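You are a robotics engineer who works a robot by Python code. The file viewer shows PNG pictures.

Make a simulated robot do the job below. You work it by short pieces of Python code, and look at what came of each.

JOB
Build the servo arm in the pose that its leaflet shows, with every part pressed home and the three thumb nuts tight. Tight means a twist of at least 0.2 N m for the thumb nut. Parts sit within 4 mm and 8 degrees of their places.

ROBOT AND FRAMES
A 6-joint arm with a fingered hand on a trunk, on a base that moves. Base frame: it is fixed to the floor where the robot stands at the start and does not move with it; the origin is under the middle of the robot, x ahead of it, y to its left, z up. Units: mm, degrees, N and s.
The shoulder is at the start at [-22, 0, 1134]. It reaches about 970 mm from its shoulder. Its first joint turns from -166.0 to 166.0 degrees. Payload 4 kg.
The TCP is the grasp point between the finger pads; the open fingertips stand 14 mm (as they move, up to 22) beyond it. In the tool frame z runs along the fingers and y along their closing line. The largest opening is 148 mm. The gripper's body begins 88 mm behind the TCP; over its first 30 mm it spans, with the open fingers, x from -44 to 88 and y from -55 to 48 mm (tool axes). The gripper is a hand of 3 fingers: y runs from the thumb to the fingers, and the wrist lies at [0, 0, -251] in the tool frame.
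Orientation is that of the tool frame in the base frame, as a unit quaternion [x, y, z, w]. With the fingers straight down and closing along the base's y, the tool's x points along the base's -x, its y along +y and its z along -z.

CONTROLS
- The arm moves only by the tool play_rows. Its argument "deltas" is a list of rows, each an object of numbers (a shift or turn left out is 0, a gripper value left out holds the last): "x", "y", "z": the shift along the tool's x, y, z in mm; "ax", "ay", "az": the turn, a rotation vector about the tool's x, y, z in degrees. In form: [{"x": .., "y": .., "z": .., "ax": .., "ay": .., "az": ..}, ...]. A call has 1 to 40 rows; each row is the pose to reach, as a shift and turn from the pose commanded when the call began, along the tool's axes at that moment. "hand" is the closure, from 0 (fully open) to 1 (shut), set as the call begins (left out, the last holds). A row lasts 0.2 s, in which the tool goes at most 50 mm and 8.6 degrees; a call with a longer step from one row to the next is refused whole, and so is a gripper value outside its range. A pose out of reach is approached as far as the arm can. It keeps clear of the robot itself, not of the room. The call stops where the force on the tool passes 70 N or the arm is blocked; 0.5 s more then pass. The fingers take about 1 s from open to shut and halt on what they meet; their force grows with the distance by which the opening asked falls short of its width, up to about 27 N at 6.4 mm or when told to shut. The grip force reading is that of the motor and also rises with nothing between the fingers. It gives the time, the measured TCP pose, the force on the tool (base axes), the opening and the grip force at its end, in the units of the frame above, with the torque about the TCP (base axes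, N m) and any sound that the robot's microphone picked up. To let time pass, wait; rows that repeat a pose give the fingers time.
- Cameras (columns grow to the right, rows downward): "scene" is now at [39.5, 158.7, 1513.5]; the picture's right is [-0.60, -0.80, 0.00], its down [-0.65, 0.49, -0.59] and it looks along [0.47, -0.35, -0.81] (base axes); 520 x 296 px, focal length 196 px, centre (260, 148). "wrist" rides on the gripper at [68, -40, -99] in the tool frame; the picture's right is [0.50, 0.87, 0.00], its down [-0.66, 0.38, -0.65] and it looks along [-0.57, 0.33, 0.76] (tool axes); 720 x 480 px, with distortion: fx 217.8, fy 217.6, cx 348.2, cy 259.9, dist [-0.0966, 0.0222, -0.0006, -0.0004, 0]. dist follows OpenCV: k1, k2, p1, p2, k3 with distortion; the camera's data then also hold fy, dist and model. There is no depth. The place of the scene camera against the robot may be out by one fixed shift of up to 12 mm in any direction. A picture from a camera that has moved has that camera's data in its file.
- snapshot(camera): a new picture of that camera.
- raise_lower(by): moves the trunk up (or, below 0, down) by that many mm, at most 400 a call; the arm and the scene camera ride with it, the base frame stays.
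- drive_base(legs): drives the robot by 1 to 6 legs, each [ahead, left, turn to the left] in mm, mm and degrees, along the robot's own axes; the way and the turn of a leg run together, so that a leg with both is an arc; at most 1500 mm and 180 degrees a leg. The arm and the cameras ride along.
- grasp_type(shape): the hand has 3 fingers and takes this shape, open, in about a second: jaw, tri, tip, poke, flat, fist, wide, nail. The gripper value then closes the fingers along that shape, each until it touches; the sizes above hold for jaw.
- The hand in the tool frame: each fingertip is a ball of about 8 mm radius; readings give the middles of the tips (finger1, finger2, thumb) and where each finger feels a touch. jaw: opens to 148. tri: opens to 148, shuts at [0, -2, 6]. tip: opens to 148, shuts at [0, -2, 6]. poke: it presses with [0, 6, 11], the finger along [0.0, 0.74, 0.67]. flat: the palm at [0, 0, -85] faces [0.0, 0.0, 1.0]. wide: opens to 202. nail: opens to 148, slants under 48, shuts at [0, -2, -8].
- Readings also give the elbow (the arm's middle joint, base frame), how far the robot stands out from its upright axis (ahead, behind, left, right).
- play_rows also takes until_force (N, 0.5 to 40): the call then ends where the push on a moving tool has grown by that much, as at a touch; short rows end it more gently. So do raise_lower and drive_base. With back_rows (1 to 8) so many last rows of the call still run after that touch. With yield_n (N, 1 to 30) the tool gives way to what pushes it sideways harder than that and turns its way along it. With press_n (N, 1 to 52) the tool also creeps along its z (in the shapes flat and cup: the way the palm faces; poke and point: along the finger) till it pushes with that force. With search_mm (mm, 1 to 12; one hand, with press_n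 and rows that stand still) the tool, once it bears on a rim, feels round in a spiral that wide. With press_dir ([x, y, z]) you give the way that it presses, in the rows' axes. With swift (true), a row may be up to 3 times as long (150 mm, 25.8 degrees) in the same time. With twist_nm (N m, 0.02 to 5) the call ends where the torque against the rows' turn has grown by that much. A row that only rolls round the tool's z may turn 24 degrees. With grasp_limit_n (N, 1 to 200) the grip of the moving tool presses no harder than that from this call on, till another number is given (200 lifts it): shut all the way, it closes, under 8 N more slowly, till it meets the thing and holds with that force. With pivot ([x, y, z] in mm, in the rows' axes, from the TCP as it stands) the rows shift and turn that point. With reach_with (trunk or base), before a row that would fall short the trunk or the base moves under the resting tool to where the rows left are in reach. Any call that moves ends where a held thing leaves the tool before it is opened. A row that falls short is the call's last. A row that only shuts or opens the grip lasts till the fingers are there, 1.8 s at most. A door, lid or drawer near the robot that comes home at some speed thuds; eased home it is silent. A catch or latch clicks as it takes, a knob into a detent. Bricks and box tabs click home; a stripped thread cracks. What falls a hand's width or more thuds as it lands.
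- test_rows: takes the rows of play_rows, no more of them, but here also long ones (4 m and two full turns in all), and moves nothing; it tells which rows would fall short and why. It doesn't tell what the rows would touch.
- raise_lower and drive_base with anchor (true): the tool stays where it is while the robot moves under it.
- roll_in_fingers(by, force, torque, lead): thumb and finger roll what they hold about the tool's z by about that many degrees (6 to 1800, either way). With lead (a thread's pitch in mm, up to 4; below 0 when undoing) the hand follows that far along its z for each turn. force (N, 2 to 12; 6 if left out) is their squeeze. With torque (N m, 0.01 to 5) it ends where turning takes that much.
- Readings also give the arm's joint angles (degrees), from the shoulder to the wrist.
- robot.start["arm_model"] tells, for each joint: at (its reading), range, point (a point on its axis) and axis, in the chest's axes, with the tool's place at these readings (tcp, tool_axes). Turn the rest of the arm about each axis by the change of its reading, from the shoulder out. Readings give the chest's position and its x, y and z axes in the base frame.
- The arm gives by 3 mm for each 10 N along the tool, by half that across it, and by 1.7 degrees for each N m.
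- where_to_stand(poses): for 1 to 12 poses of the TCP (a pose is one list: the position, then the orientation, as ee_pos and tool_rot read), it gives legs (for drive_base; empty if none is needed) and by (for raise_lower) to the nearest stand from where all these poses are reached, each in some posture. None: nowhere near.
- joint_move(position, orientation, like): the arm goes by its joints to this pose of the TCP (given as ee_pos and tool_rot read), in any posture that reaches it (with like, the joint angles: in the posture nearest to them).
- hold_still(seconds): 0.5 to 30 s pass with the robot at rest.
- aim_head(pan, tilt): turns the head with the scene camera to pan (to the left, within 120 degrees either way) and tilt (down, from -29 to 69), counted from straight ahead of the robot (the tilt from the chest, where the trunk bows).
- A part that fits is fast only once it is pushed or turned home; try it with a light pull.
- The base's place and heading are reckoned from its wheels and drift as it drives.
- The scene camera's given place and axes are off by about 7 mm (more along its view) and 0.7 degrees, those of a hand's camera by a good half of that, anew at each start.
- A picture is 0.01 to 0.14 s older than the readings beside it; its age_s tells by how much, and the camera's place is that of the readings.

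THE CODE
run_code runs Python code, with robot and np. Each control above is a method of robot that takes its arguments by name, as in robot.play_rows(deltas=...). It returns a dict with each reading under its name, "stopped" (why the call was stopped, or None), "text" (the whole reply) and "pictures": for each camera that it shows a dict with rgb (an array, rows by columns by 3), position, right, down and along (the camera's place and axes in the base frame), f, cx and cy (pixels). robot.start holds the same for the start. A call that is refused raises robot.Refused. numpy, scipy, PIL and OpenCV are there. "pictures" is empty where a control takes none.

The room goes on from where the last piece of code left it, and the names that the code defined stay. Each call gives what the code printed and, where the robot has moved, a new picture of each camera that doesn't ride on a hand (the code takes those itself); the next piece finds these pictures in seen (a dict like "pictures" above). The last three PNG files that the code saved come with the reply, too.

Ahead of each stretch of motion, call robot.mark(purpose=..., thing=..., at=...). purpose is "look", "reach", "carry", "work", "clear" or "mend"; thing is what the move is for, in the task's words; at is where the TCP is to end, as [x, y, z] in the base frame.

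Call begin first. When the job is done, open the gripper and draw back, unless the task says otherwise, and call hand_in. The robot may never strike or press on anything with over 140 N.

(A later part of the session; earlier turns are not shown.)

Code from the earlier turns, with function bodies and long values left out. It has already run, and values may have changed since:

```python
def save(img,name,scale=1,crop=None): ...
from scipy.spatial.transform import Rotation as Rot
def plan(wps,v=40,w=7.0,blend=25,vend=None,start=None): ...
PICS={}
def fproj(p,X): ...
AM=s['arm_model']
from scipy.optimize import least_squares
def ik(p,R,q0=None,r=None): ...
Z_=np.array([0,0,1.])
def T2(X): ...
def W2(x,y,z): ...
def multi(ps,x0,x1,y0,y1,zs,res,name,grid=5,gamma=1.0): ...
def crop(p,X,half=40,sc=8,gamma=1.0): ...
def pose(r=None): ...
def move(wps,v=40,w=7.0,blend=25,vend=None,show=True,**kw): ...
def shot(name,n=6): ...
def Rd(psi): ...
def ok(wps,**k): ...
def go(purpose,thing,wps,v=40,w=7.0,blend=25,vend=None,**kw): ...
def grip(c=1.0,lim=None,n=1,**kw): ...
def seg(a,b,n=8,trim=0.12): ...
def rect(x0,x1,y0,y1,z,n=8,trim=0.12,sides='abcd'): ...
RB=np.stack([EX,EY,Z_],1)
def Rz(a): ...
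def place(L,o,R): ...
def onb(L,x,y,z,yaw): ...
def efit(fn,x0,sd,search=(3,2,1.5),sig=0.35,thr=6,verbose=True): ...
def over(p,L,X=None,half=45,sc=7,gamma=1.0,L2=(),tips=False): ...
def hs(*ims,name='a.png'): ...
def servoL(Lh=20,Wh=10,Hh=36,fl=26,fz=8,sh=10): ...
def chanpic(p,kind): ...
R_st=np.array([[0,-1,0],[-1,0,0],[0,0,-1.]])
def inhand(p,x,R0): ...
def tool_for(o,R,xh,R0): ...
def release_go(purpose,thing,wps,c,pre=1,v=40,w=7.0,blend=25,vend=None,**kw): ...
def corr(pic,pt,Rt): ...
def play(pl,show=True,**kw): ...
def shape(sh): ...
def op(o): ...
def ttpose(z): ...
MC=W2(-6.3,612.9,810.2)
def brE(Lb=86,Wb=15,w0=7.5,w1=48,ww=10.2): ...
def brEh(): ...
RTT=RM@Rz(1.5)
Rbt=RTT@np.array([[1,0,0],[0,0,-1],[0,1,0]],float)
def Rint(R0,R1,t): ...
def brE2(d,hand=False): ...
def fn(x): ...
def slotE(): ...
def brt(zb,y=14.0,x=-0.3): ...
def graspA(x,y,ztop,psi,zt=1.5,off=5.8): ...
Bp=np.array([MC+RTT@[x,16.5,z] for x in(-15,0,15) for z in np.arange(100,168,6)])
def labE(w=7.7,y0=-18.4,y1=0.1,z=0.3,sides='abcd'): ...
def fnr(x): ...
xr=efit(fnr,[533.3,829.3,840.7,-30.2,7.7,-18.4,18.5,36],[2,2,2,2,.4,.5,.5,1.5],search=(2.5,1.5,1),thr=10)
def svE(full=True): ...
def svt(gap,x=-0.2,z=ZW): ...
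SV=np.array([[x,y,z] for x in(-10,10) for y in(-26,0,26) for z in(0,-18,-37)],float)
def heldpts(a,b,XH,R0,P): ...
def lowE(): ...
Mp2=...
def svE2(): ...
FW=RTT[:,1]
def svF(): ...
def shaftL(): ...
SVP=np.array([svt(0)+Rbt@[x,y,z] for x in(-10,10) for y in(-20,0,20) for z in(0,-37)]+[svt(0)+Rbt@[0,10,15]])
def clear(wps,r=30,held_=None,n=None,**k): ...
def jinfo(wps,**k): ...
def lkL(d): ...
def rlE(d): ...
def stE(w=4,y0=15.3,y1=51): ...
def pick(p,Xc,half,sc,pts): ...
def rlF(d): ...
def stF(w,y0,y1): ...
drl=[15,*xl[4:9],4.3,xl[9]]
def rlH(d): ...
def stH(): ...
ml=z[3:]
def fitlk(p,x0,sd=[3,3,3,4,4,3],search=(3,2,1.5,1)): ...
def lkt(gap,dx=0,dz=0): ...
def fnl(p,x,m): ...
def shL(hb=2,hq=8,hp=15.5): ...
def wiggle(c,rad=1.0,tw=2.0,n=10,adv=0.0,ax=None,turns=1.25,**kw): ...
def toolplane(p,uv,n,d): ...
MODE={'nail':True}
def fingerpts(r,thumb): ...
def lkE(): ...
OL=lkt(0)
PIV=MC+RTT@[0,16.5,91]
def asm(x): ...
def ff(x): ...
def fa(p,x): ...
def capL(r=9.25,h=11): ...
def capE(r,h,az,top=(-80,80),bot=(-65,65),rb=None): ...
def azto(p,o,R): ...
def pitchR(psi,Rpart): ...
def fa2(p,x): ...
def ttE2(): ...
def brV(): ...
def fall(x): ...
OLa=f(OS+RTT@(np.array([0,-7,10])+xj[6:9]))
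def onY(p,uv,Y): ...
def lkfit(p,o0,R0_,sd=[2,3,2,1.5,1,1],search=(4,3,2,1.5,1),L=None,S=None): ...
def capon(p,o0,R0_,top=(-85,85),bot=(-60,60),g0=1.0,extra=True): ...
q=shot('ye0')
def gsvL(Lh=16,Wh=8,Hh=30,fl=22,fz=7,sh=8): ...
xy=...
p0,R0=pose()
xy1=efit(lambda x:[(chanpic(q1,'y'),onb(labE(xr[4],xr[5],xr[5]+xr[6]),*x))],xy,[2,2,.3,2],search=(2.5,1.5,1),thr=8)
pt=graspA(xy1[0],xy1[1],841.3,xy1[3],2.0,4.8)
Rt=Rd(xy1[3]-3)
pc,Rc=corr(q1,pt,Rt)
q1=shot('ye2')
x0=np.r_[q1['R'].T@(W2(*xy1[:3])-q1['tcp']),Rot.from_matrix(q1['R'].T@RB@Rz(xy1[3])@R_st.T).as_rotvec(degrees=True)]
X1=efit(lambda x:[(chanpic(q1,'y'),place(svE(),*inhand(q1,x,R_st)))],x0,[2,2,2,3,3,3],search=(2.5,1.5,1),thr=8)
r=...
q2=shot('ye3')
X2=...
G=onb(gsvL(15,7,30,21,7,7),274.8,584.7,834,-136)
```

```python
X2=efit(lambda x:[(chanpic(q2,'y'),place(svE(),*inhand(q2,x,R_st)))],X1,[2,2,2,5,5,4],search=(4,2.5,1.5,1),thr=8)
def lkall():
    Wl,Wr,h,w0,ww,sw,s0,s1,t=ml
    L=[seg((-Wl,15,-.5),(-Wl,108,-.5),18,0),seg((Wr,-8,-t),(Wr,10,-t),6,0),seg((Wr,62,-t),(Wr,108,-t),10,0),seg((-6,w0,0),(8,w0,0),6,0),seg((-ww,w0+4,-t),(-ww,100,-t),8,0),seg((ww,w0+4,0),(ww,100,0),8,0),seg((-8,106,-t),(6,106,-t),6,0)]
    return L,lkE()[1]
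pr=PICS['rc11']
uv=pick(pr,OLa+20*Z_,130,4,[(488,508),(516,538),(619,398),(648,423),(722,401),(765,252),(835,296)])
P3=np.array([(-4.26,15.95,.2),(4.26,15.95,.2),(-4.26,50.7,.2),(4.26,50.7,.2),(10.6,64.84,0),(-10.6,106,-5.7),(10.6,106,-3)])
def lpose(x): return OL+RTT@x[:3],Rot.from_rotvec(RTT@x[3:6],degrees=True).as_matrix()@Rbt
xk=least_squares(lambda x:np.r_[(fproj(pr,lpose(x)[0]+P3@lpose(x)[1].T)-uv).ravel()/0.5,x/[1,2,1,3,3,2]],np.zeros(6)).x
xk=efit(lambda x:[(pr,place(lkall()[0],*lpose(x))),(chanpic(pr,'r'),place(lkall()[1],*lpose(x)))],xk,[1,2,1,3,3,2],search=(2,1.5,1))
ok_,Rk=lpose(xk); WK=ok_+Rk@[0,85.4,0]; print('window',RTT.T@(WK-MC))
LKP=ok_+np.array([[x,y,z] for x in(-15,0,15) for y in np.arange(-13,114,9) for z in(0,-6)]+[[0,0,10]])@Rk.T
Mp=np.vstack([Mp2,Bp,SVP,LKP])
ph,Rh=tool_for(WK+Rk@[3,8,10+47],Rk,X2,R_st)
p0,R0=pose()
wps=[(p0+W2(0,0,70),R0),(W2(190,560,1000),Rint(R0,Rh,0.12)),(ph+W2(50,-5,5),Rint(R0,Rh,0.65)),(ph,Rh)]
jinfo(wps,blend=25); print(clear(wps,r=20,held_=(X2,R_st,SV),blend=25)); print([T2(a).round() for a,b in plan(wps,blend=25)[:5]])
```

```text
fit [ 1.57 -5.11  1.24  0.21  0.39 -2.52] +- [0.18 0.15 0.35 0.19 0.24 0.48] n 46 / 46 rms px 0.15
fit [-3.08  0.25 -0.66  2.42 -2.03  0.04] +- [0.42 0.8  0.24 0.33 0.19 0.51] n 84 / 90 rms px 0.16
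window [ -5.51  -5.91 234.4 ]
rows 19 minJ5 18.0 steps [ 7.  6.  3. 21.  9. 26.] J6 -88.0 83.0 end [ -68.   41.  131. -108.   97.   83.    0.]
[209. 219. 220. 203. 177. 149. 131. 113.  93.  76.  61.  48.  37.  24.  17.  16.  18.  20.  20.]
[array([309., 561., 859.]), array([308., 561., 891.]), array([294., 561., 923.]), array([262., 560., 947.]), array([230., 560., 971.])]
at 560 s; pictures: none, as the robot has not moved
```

```python
go('carry','yellow servo',wps,blend=25)
q=shot('ye4'); save(q['rgb'][::-1,::-1].copy(),'b.png',2)
X3=efit(lambda x:[(chanpic(q,'y'),place(svE(),*inhand(q,x,R_st)))],X2,[2,2,2,5,5,4],search=(4,2.5,1.5,1),thr=6)
hs(over(q,place(svE(),*inhand(q,X3,R_st))+place(lkL(drl)+stF(*ml[5:8]),ok_,Rk),WK-15*Z_,half=100,sc=4.5,gamma=0.6),crop(q,WK-15*Z_,100,4.5,0.6)[0])
```

```text
t 564.0 bench [ -19.8   547.84 1051.8 ] off [ 0.01 -1.47 -0.04] [ 0.08 -0.02  0.16] F [ 0.32 -0.16 -0.1 ] T [-0.    0.01  0.06] open 23.5 gf 12.4
    fingertips: [[8.5, 8.9, 2.5], [-9.1, 8.8, 2.9], [0.6, -20.4, 6.2]]
    touch: [[9.0, 3.0, 7.0], [-9.0, 3.5, 6.6], [0.5, -17.0, 6.3]]
    joint angles: [-68.4, 40.7, 0.0, 131.4, -108.3, 97.6, 83.4]
fit [ 0.48 -6.71  1.62 -4.68  1.97 -0.82] +- [0.2  0.17 0.4  0.19 0.27 0.53] n 38 / 46 rms px 0.15
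at 564 s; pictures: scene, b.png, a.png
```

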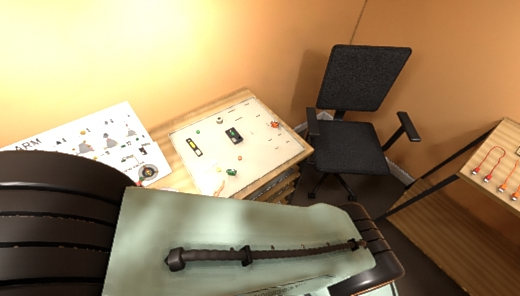

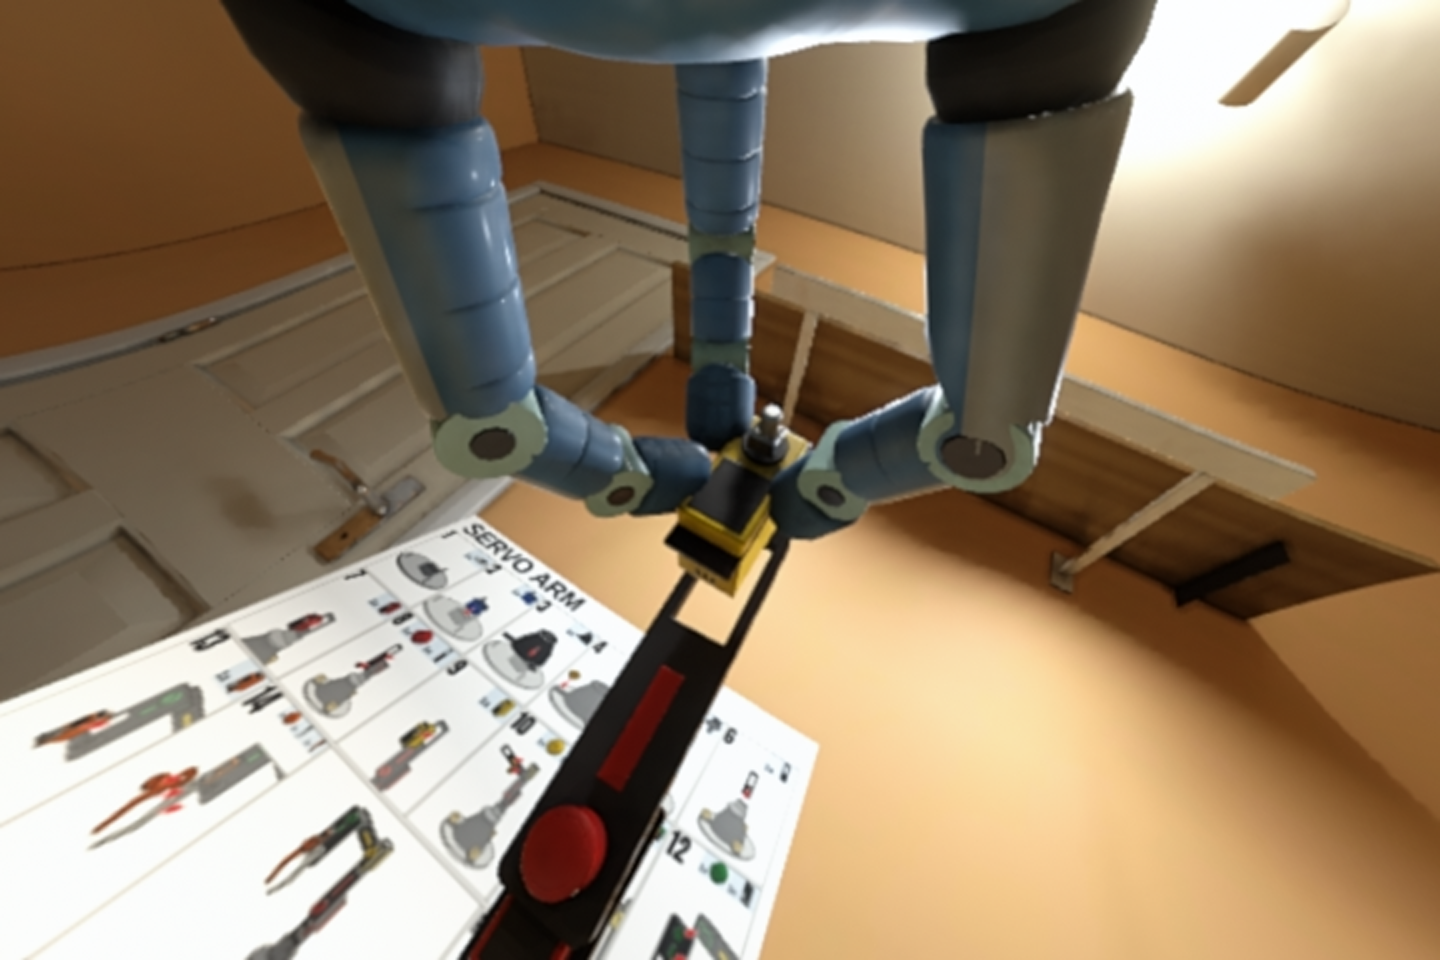

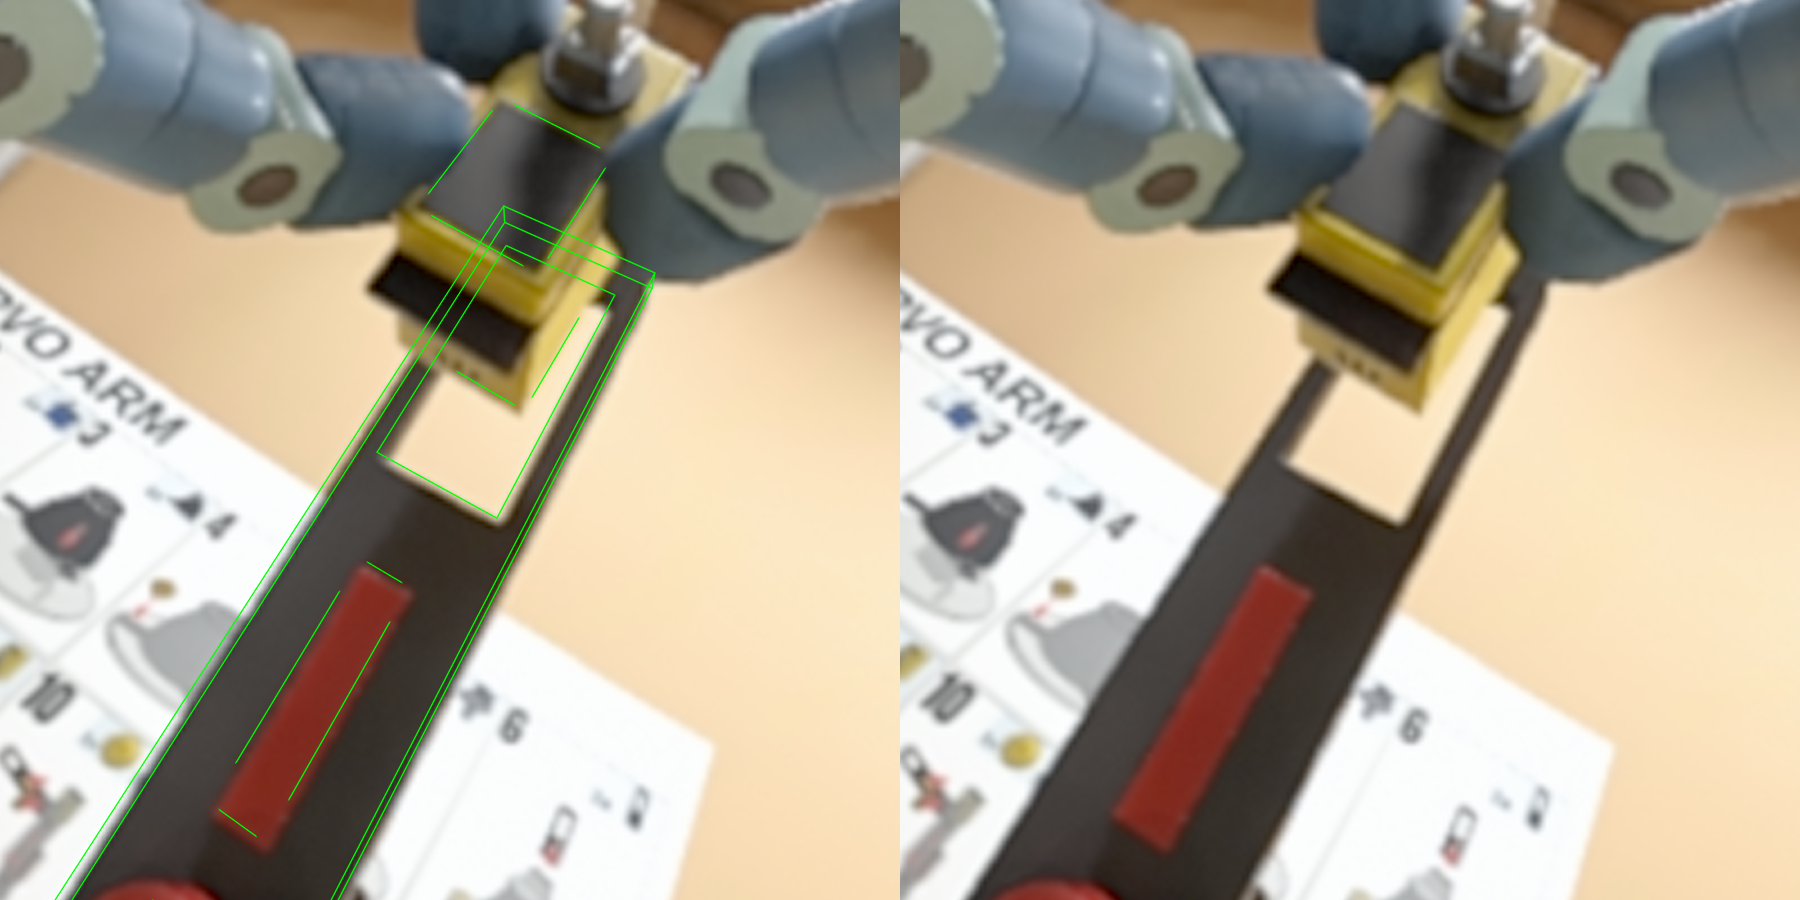

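```python
def lkLow():
    Wl,Wr,h,w0,ww,sw,s0,s1,t=ml
    L=[seg((-14.9,5,-.5),(-14.9,78,-.5),18,0),seg((14.9,10,-t+.5),(14.9,104,-t+.5),18,0),seg((-6,w0,0),(8,w0,0),6,0),seg((-ww,w0+5,-t),(-ww,80,-t),5,0),seg((ww,w0+3,0),(ww,98,0),8,0)]
    return L,lkE()[1]
def f2(x):
    o,R=lpose(x); return [(q,place(lkLow()[0],o,R)),(chanpic(q,'r'),place(lkLow()[1],o,R)),(pr,place(lkall()[0],o+RTT@x[6:9],R)),(chanpic(pr,'r'),place(lkall()[1],o+RTT@x[6:9],R))]
xk2=efit(f2,np.r_[xk,0,0,0],[2,2,2,3,3,2,.5,.5,.5],search=(4,3,2,1.5,1))
ok_,Rk=lpose(xk2); WK=ok_+Rk@[0,85.3,0]; print('hole',RTT.T@(ok_-MC),'window',RTT.T@(WK-MC))
X3=efit(lambda x:[(chanpic(q,'y'),place(svE2(),*inhand(q,x,R_st)))],X3,[2,2,2,5,5,4],search=(3,2.5,1.5,1),thr=6)
t1=over(q,place(svE2(),*inhand(q,X3,R_st))+f2(xk2)[0][1]+f2(xk2)[1][1],WK-15*Z_,half=100,sc=4.5,gamma=0.6)
pt,Rt=tool_for(WK+Rk@[0,0,10+31.5],Rk,X3,R_st); pc,Rc=corr(q,pt,Rt)
go('carry','yellow servo',[(pc+5*Rk[:,2],Rc),(pc,Rc)],v=12,w=4,blend=4)
q=shot('ye5')
X4=efit(lambda x:[(chanpic(q,'y'),place(svE2(),*inhand(q,x,R_st)))],X3,[2,2,2,5,5,4],search=(4,3,2.5,1.5,1),thr=6)
def lkLow2():
    L,S=lkLow(); return [seg((-14.9,15,-.5),(-14.9,62,-.5),14,0),L[1][:15],L[2],L[4][:5]],S
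d5=efit(lambda x:[(q,place(lkLow2()[0],ok_+RTT@x,Rk)),(chanpic(q,'r'),place(lkLow2()[1],ok_+RTT@x,Rk))],[0,0,0],[1,.4,1],search=(3,2,1.5,1))
WQ=WK+RTT@d5; o_,R_=inhand(q,X4,R_st)
for d in (0,-37): print(Rk.T@(o_+R_@[0,0,d]-WQ))
print(Rot.from_matrix(Rk.T@R_).as_rotvec(degrees=True))
hs(t1,over(q,place(svE2(),o_,R_)+place(lkLow2()[0]+lkLow2()[1],ok_+RTT@d5,Rk),WK-15*Z_,half=75,sc=6,gamma=0.6))
```

```text
fit [-2.12  0.19 -1.37  2.23 -2.21  0.34 -0.66 -0.29  0.62] +- [0.13 0.39 0.07 0.23 0.1  0.4  0.17 0.34 0.17] n 166 / 173 rms px 0.19
hole [ -1.53  -2.36 148.42] window [ -4.81  -5.7  233.59]
fit [ 0.89 -6.77  1.1  -4.73  3.13 -1.5 ] +- [0.22 0.19 0.43 0.19 0.26 0.64] n 37 / 46 rms px 0.17
t 565.2 bench [ -21.37  566.27 1043.08] off [ 0.51 -0.75  0.25] [-0.3   0.01  0.07] F [-0.3   0.77 -0.2 ] T [-0.01 -0.02  0.03] open 23.5 gf 12.4
    fingertips: [[8.5, 8.9, 2.5], [-9.1, 8.8, 2.9], [0.6, -20.4, 6.2]]
    touch: [[9.1, 2.3, 7.0], [-8.5, 2.7, 5.5], [-0.1, -17.0, 6.3]]
    joint angles: [-66.5, 44.7, 0.0, 125.2, -105.9, 99.5, 80.8]
fit [ 2.77 -7.64 -1.75 -4.54  6.14 -1.52] +- [0.19 0.16 0.39 0.21 0.21 0.58] n 36 / 46 rms px 0.11
fit [ 0.56 -0.09  1.08] +- [0.05 0.22 0.07] n 68 / 68 rms px 0.2
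[ 0.51 -2.36 43.62]
[ 0.65 -4.58  6.69]
[-3.44 -0.21 -0.13]
at 565 s; pictures: scene, a.png
```

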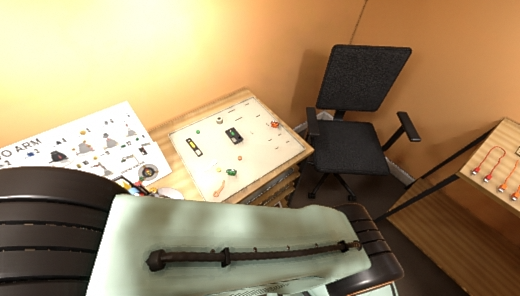

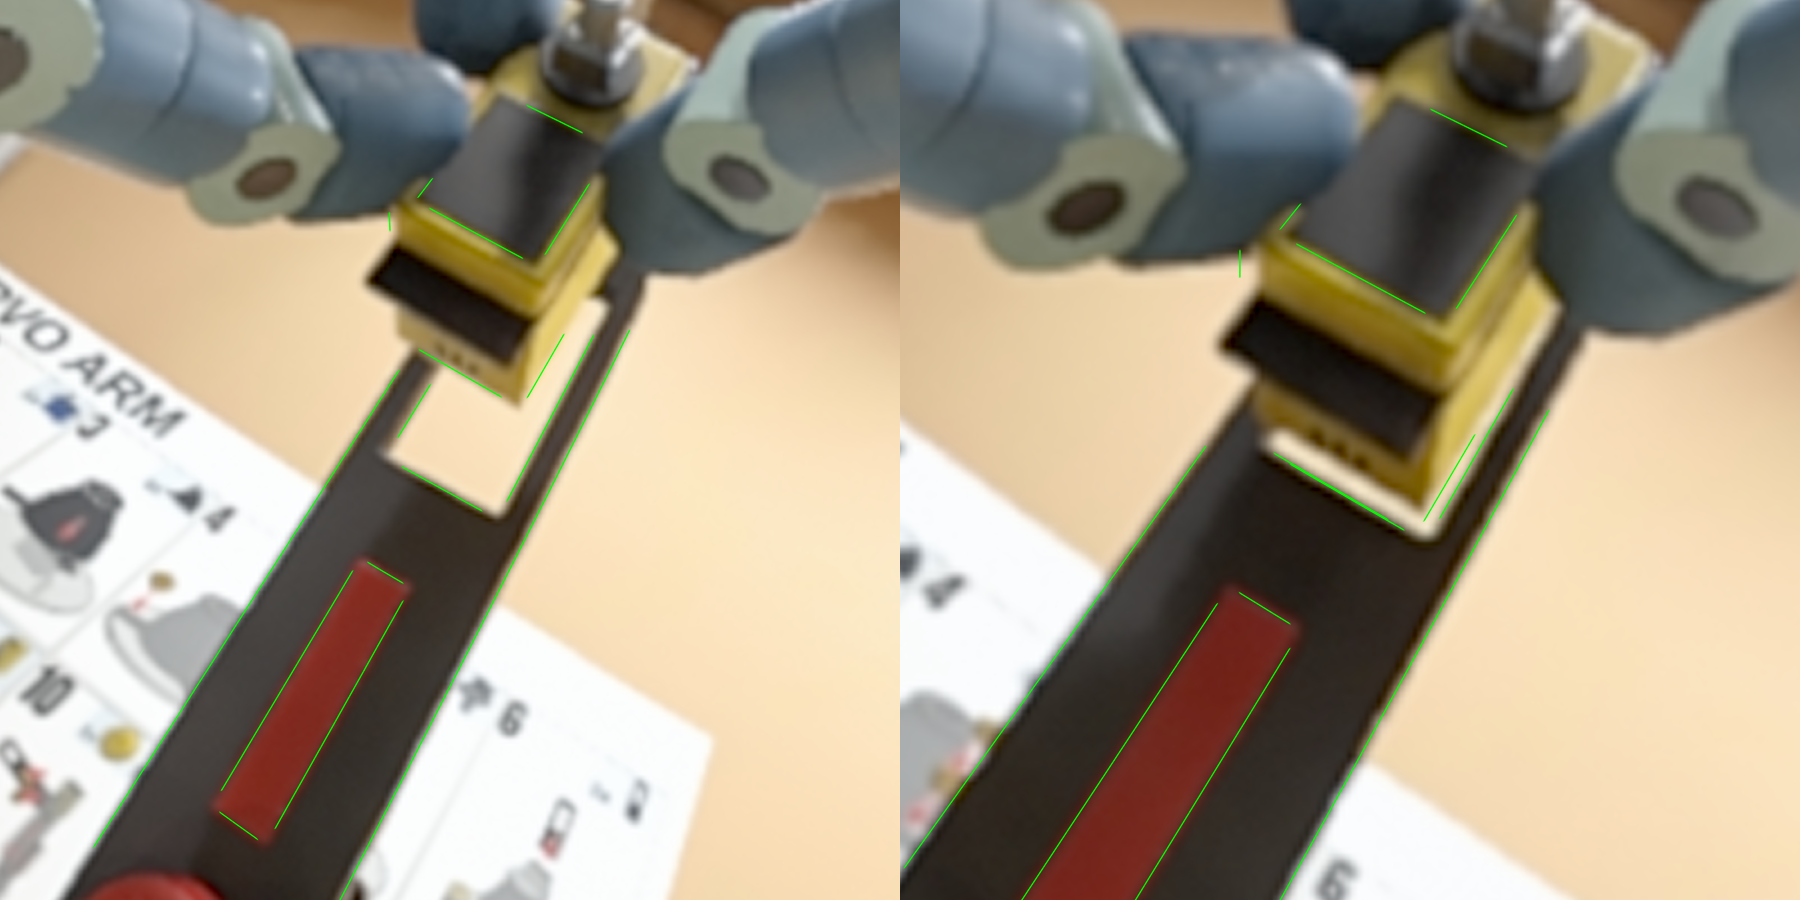

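```python
def svfit(p,x0,ch,search=(2.5,2,1.5,1),sd=[2,2,2,5,5,4]):
    E=svE2(); return efit(lambda x:[(chanpic(p,ch),place([E[0],E[1],E[3]],*inhand(p,x,R_st))),(p,place([E[4],E[5]],*inhand(p,x,R_st)))],x0,sd,search=search,thr=6)
X4=svfit(q,[0.3,-6.7,2,-4.7,1.5,-0.8],'y')
o_,R_=inhand(q,X4,R_st)
for d in (0,-37): print(Rk.T@(o_+R_@[0,0,d]-WQ))
print(Rot.from_matrix(Rk.T@R_).as_rotvec(degrees=True))
Xc=o_+R_@[0,-8,-8]
hs(over(q,place(labE(xr[4],xr[5],xr[5]+xr[6])+svE2()[4:6]+rect(-9.3,9.3,-26,26,-7.3,2,0,'a')+shL(1.2,7,14),o_,R_),Xc,half=45,sc=10,gamma=0.6),crop(q,Xc,45,10,0.6)[0])
```

```text
fit [ 0.79 -6.76  1.25 -4.98  2.74 -0.92] +- [0.21 0.16 0.42 0.2  0.21 0.56] n 38 / 40 rms px 0.09
[-0.05 -0.23 40.66]
[-0.18 -0.23  3.66]
[-0.01  0.19 -0.58]
at 565 s; pictures: a.png
```

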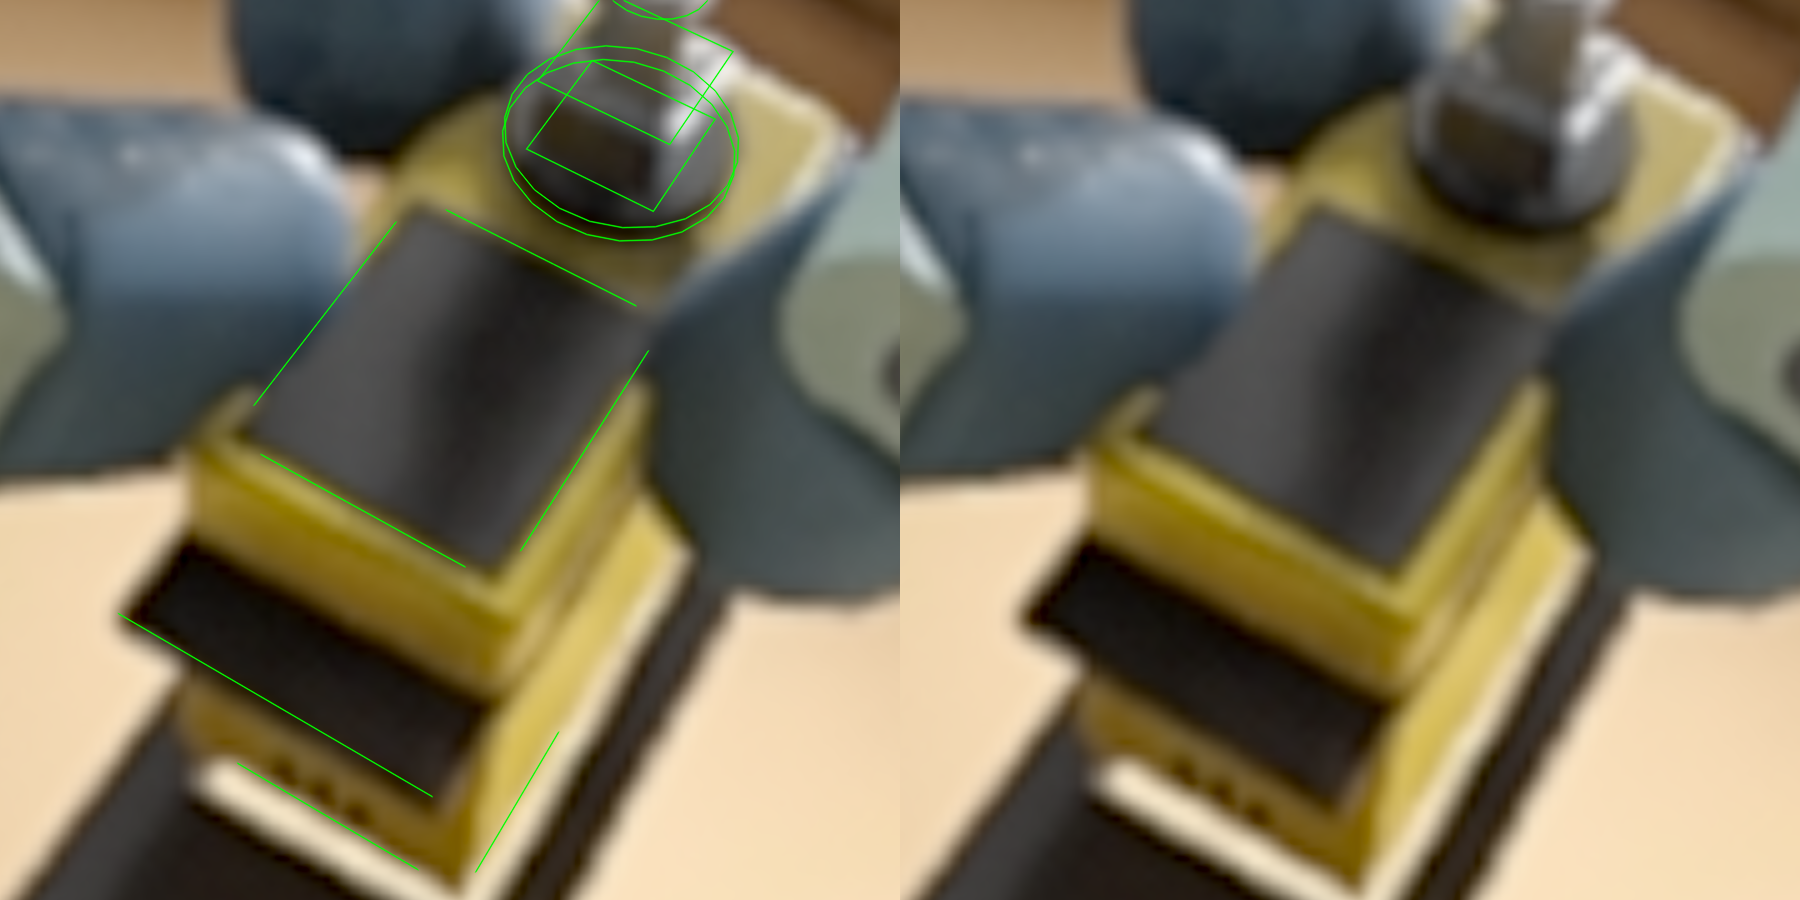

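```python
def arcrows(p0,R0,angs):
    out=[]
    for a in angs:
        Rw=Rot.from_rotvec(-RTT[:,0]*np.radians(a)).as_matrix(); out.append((PIV+Rw@(p0-PIV),Rw@R0))
    return out
p0,R0=pose(); AX=-Rk[:,2]; pc=p0+Rk@[0.1,0.2,0]
robot.mark(purpose='carry',thing='yellow servo',at=[float(x) for x in pc+36*AX])
pl=[(pc+AX*d,R0) for d in [1.2,2.7,4.2,5.7,7.5,10,13,16,19,22,25,27.5,29.5,31]]+arcrows(pc+31*AX,R0,np.arange(1,11)*0.55)
r=play(pl,until_force=4)
q=shot('ye6')
hs(crop(q,WK-15*Z_,100,4.5,0.6)[0],crop(q,WK,50,9,0.6)[0])
```

```text
t 570.7 bench [ -18.27  608.1  1046.54] off [-0.54 -1.13 -0.42] [-0.08  0.16  0.12] F [-0.22 -2.95 -2.1 ] T [-0.04 -0.01  0.08] open 24.1 gf 18.3
    fingertips: [[10.3, 8.4, 2.4], [-9.4, 8.5, 2.7], [0.6, -20.4, 6.2]]
    touch: [[9.0, 3.7, 9.1], [-9.2, 3.1, 7.6], [-0.3, -16.6, 6.1]]
    joint angles: [-61.3, 40.8, 0.0, 123.8, -110.5, 92.1, 76.0]
    heard: snap
    stopped in row 24: the force on the tool changed by as much as was asked; the commanded pose now lies on the row's line, as far along as the tool got
at 571 s; pictures: scene, a.png
```

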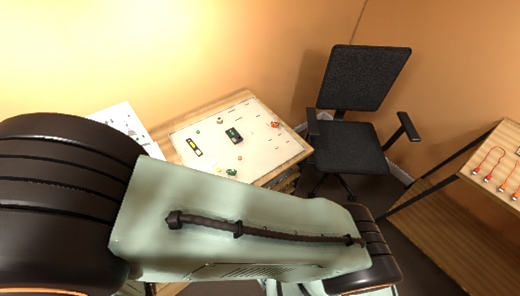

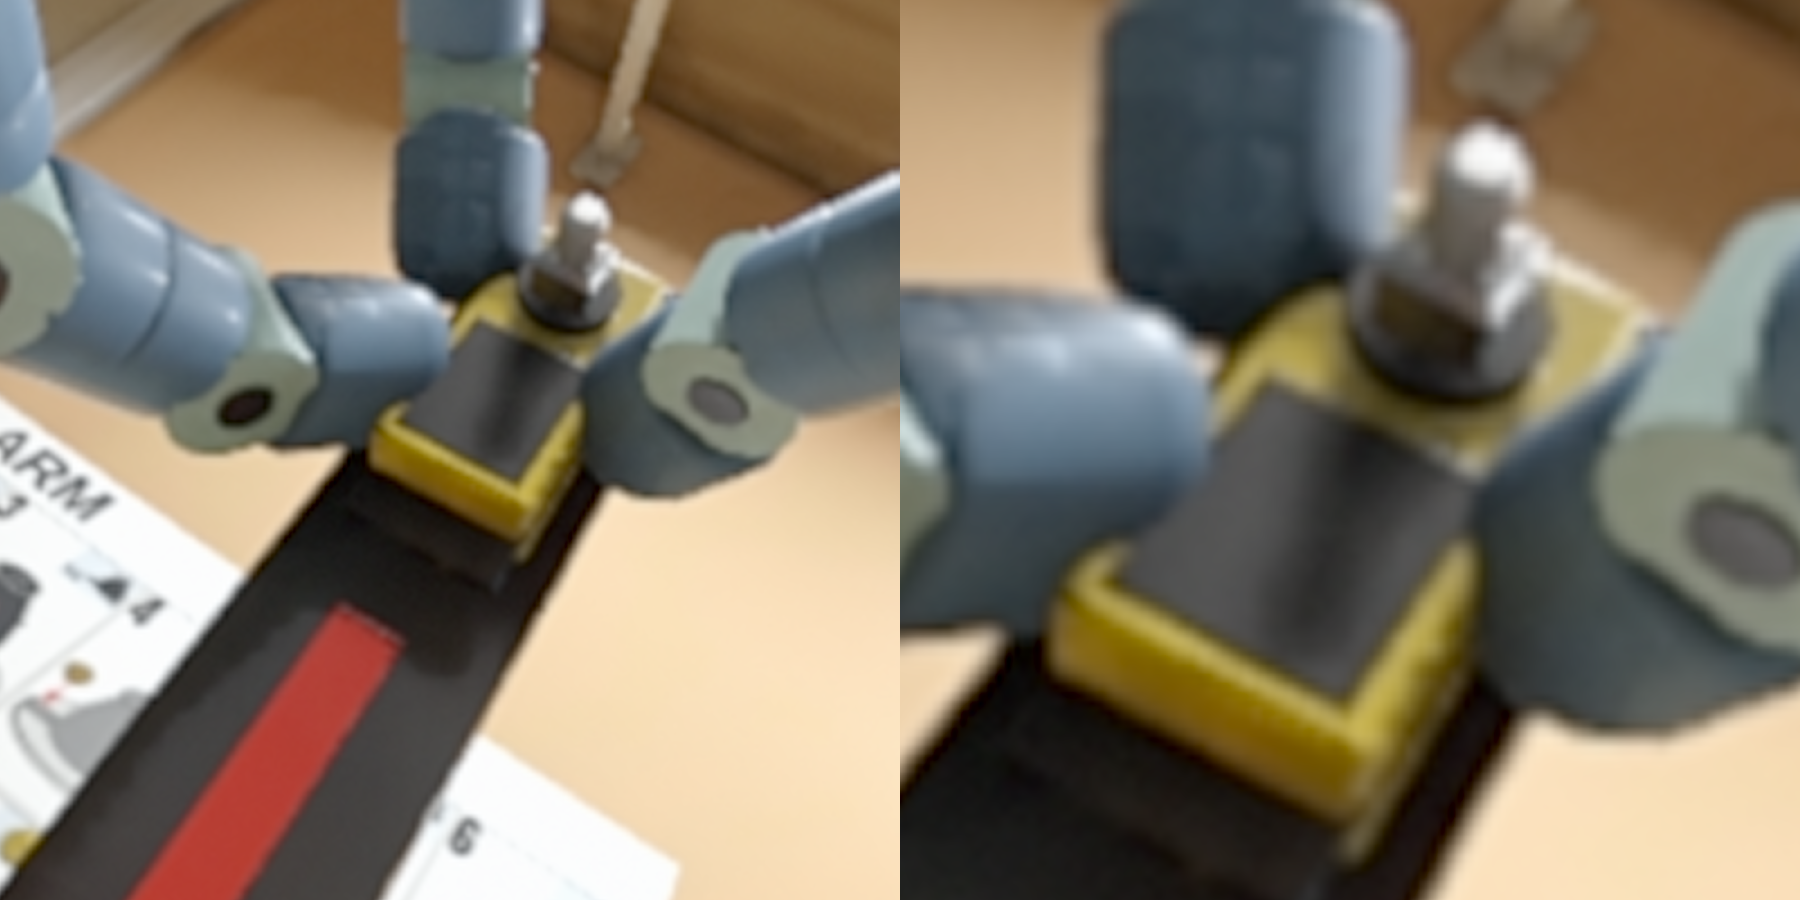

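```python
p0,R0=pose()
robot.mark(purpose='clear',thing='yellow servo',at=[float(x) for x in p0-50*FW])
r=play(arcrows(p0,R0,[-1.2,-2.8,-4.2]))
p0,R0=pose(); Ry=Rd(83)
release_go('clear','yellow servo',[(p0-20*FW,R0),(p0-40*FW+W2(10,0,4),Rint(R0,Ry,0.06))],op(46),pre=1,v=25,blend=10)
q=shot('ye7')
hs(crop(q,WK-25*Z_,130,3.6,0.6)[0],crop(q,WK,50,9,0.6)[0])
multi([PICS[k] for k in('rl4','rl0','ye0','tray1')],185,240,735,865,[810],7,'b.png',grid=10,gamma=0.8)
```

```text
t 571.6 bench [ -19.31  598.61 1044.9 ] off [-0.63 -0.04 -0.11] [-0.13  0.23  0.29] F [-0.58 -0.98 -1.7 ] T [-0.07  0.01 -0.01] open 23.6 gf 12.4
    fingertips: [[10.4, 7.9, 3.9], [-9.5, 8.6, 3.2], [0.6, -20.4, 6.2]]
    touch: [[9.1, 3.3, 6.7], [-9.6, 3.4, 5.7], [-0.6, -17.0, 6.1]]
    joint angles: [-62.2, 43.8, 0.0, 123.6, -110.5, 97.3, 78.9]
t 573.6 bench [ -11.79  558.15 1048.39] off [ 0.44 -0.65 -0.63] [-0.12  0.06  0.19] F [ 0.01 -0.81 -0.2 ] T [0.03 0.   0.  ] open 47.2 gf 0.0
    fingertips: [[27.1, 15.5, 5.6], [-25.4, 14.3, 5.9], [-0.3, -31.8, 6.9]]
    joint angles: [-66.8, 38.9, 0.0, 132.1, -109.0, 94.3, 77.4]
at 574 s; pictures: scene, a.png, b.png
```

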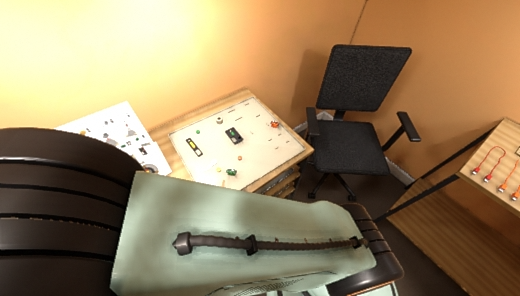

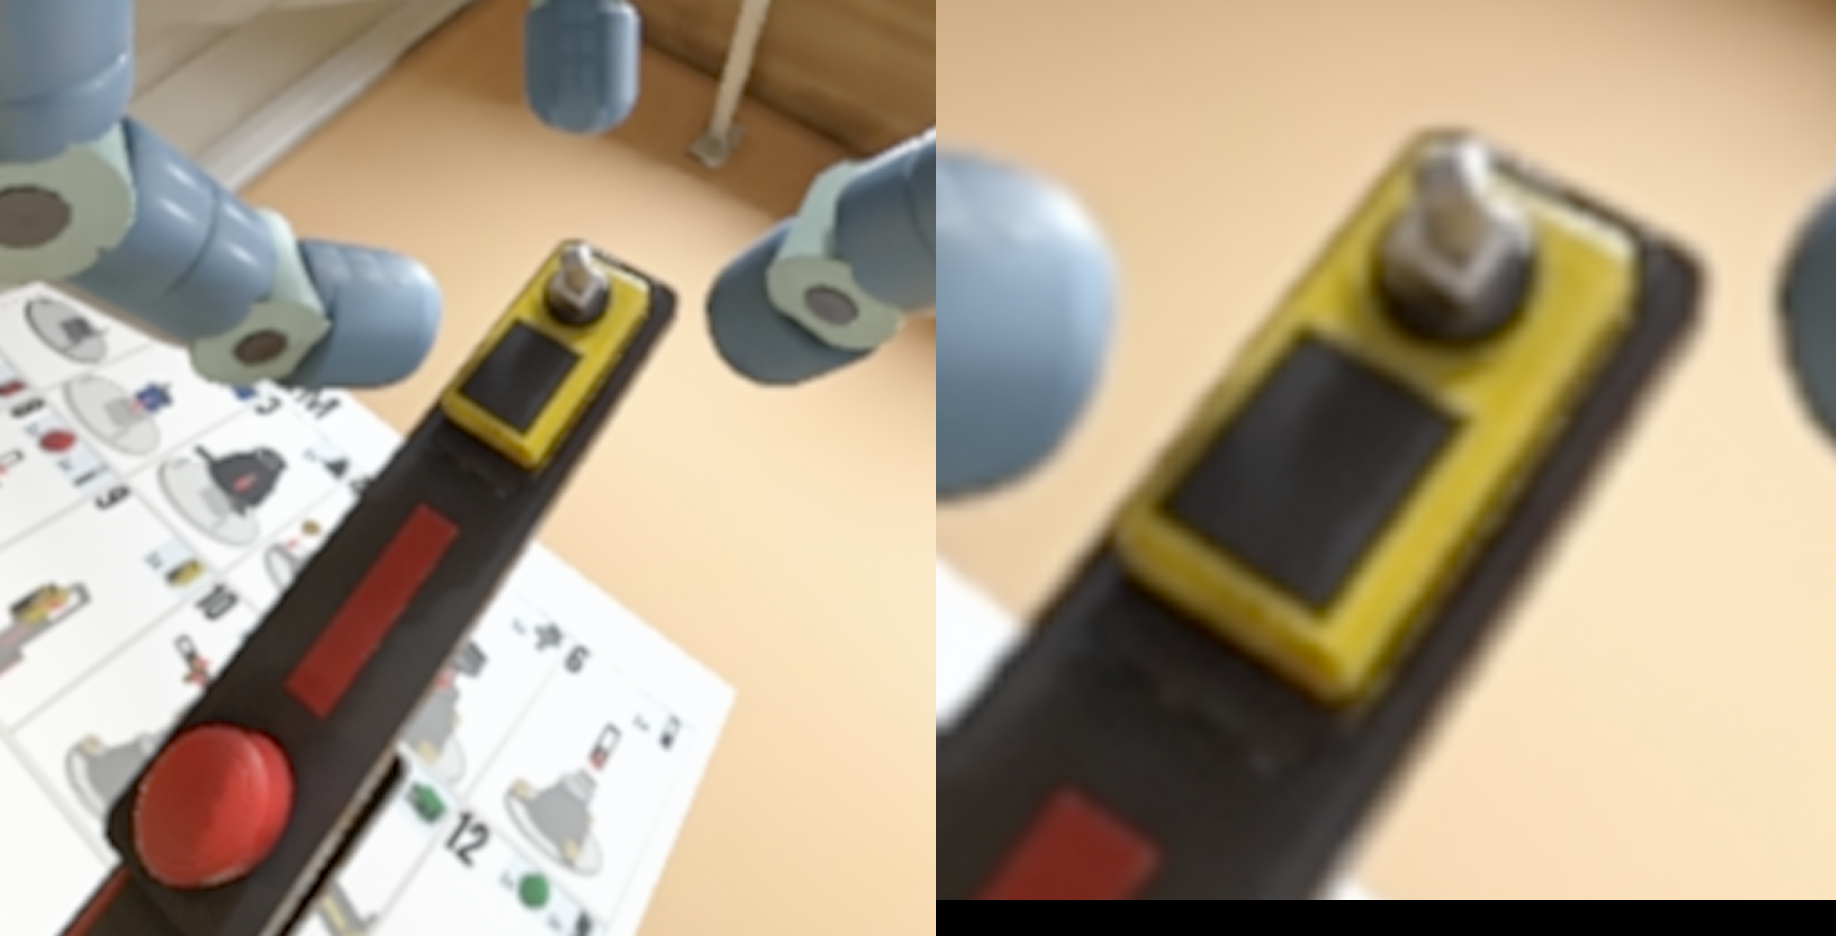

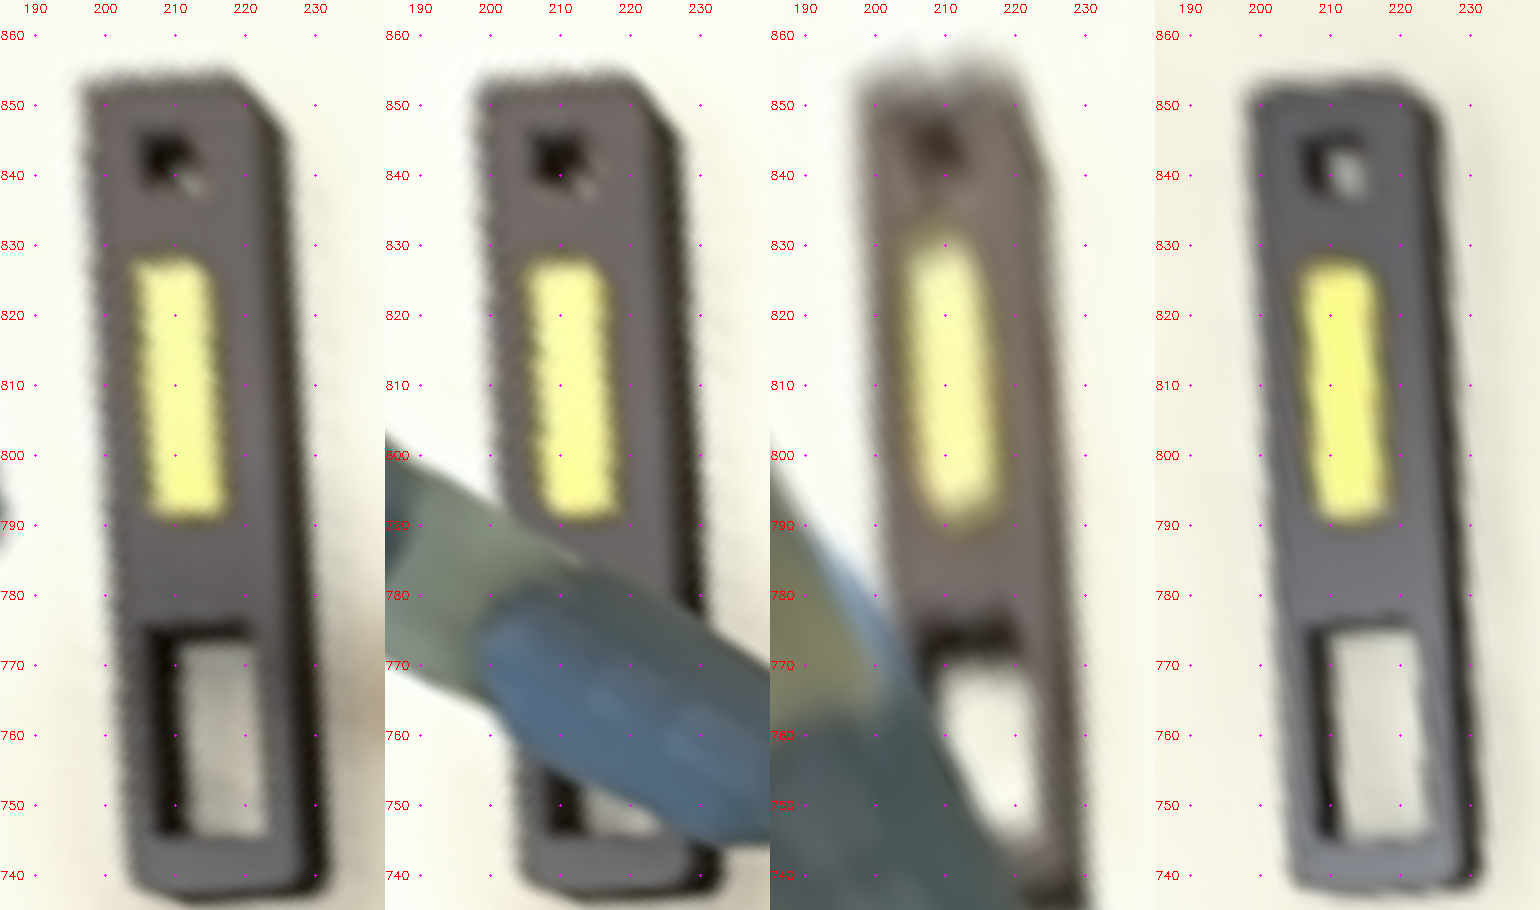

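```python
print(AM['range'])
def iks(p,R,seed): 
    q_,e=ik(p,R,np.array(seed,float)); return q_.round(),round(e,1)
for psi in(80,85,90,93): print('ylink tray',psi,iks(W2(210,836,804),Rd(psi),[-8,60,60,0,55,-160]))
for psi in(44,-136): print('gservo tray',psi,iks(W2(275,585,835),Rd(psi),[-2,30,120,0,20,-90-psi]))
for nm,pos,psis in(('ylink',(-5,-25,243),(0,-10,-120,120)),('gservo',(-85,-35,240),(-90,90)),('gplate',(-93,-45,235),(-30,90,-150)),('oservo',(-105,-55,180),(0,180))):
    for psi in psis:
        R_=pitchR(psi,Rbt); print(nm,psi,iks(MC+RTT@pos,R_,[-65,45,125,-110,95,80-psi]),iks(MC+RTT@pos,R_,[-65,45,125,70,-95,-100-psi]))
p0,R0=pose()
for psi in(82,85,88,93):
    wps=[(p0+W2(60,0,0),Rint(R0,Rd(20),0.5)),(W2(190,680,960),Rd(40)),(W2(210,836,850),Rd(psi)),(W2(210,836,804),Rd(psi))]
    print(psi,ok(wps))
```

```text
[[-164.0, 164.0], [-84.0, 118.0], [0.0, 0.0], [2.0, 147.0], [-164.0, 164.0], [-115.0, 115.0], [-172.0, 172.0]]
ylink tray 80 (array([  -7.,   62.,   57.,   -1.,   54., -162.]), np.float64(0.0))
ylink tray 85 (array([  -7.,   62.,   57.,   -1.,   54., -167.]), np.float64(0.0))
ylink tray 90 (array([  -7.,   62.,   57.,   -1.,   54., -172.]), np.float64(0.0))
ylink tray 93 (array([  -7.,   62.,   57.,   -1.,   54., -175.]), np.float64(0.0))
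gservo tray 44 (array([  -3.,   32.,  123.,   -1.,   18., -130.]), np.float64(0.0))
gservo tray -136 (array([ -3.,  32., 123.,  -1.,  18.,  50.]), np.float64(0.0))
ylink 0 (array([ -63.,   38.,  130., -113.,   92.,   80.]), np.float64(0.0)) (array([ -63.,   38.,  130.,   67.,  -92., -100.]), np.float64(0.0))
ylink -10 (array([ -63.,   38.,  130., -113.,   92.,   90.]), np.float64(0.0)) (array([-63.,  38., 130.,  67., -92., -90.]), np.float64(0.0))
ylink -120 (array([ -63.,   38.,  130., -113.,   92.,  200.]), np.float64(0.0)) (array([-63.,  38., 130.,  67., -92.,  19.]), np.float64(0.0))
ylink 120 (array([ -63.,   38.,  130., -113.,   92.,  -40.]), np.float64(0.0)) (array([ -63.,   38.,  130.,   67.,  -92., -220.]), np.float64(0.0))
gservo -90 (array([ -68.,   43.,  116., -109.,   91.,  161.]), np.float64(0.0)) (array([-68.,  43., 116.,  71., -91., -19.]), np.float64(0.0))
gservo 90 (array([ -68.,   43.,  116., -109.,   91.,  -19.]), np.float64(0.0)) (array([ -68.,   43.,  116.,   71.,  -91., -199.]), np.float64(0.0))
gplate -30 (array([ -69.,   44.,  115., -107.,   91.,  101.]), np.float64(0.0)) (array([-69.,  44., 115.,  73., -91., -79.]), np.float64(0.0))
gplate 90 (array([ -69.,   44.,  115., -107.,   91.,  -19.]), np.float64(0.0)) (array([ -69.,   44.,  115.,   73.,  -91., -199.]), np.float64(0.0))
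gplate -150 (array([ -69.,   44.,  115., -107.,   91.,  221.]), np.float64(0.0)) (array([-69.,  44., 115.,  73., -91.,  41.]), np.float64(0.0))
oservo 0 (array([ -70.,   53.,  110., -106.,   93.,   74.]), np.float64(0.0)) (array([ -70.,   53.,  110.,   74.,  -93., -106.]), np.float64(0.0))
oservo 180 (array([ -70.,   53.,  110., -106.,   93., -106.]), np.float64(0.0)) (array([ -70.,   53.,  110.,   74.,  -92., -286.]), np.float64(0.0))
82 True
85 True
88 True
would fall short: row 24, 25 (row 24: joint 6 at its end (1 is at the shoulder); short by 11.0 mm and 2.0 degrees; no clear posture reaches the last pose from here; it does with the base 100.0 mm ahead and 0.0 to the left; it does with the tool turned by [-1.0, -15.0, 0.0] degrees about the base axes; with reach_with the robot looks for a place from which the rows are in reach)
fingertips at the last pose, as now bent (base frame): [[784.0, -342.0, 798.0], [789.0, -290.0, 798.0], [833.0, -319.0, 798.0]]
93 False
at 574 s; pictures: scene
```

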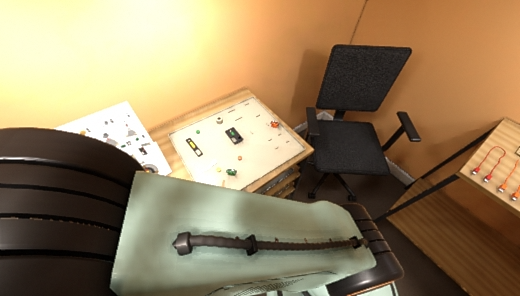

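```python
YSP=WK+np.array([[x,y,z] for x in(-10,10) for y in(-20,0,20) for z in(10,-27)]+[[0,10,24]])@Rk.T
Mp=np.vstack([Mp2,Bp,SVP,LKP,YSP])
LFP=np.array([W2(x,735+150*t,805+260*t) for x in(95,60) for t in np.linspace(0,1,20)]+[W2(95,885,z) for z in np.linspace(805,1065,14)])
Mp=np.vstack([Mp,LFP])
p0,R0=pose(); Ry=Rd(87); pg=W2(209.7,841.3,0)+RB@Rz(183.2)@[0,5.5,0]
wps=[(p0+W2(70,-5,-10),Rint(R0,Rd(25),0.5)),(W2(170,620,990),Rint(Rd(40),R0,0.1)),(pg+W2(0,-40,900),Rd(80)),(pg+852*Z_,Ry)]
jinfo(wps,blend=35); print(clear(wps,r=40,blend=35))
go('reach','yellow-stripe link',wps,blend=35,hand=op(80))
shape('nail'); MODE['nail']=True
q=shot('yl0')
dyl=[12,12.5,103.5,65.3,96,7.3,4.3,6]
hs(over(q,onb(lkL(dyl)+stF(4.2,14.5,50),209.7,841.3,810,183.2),W2(211,810,810),half=100,sc=4.5,gamma=0.7),crop(q,W2(211,810,810),100,4.5,0.7)[0])
```

```text
rows 23 minJ5 17.0 steps [ 7.  6.  9. 29.  9. 37.] J6 -169.0 76.0 end [  -7.   57.   59.   -1.   57. -169.    0.]
[ 19.  15.  14.  17.  18.  22.  25.  26.  34.  42.  55.  70.  87.  98. 107. 112.  92.  73.  58.  49.  42.  45.  48.]
t 578.7 bench [210.   834.15 851.72] off [-0.01 -1.66 -0.28] [-0.26  0.05  0.03] F [-0.43 -0.56  0.1 ] T [-0.02 -0.01  0.02] open 79.5 gf 0.0
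    fingertips: [[41.9, 23.8, 6.1], [-40.8, 23.6, 6.3], [-0.3, -48.9, 6.0]]
    joint angles: [-7.3, 57.4, 0.0, 58.8, -1.0, 57.0, -169.4]
nail [[70.9, 40.5, 5.8], [-70.1, 40.5, 5.3], [-0.1, -80.9, 6.5]] 142.5 None
at 580 s; pictures: scene, a.png
```

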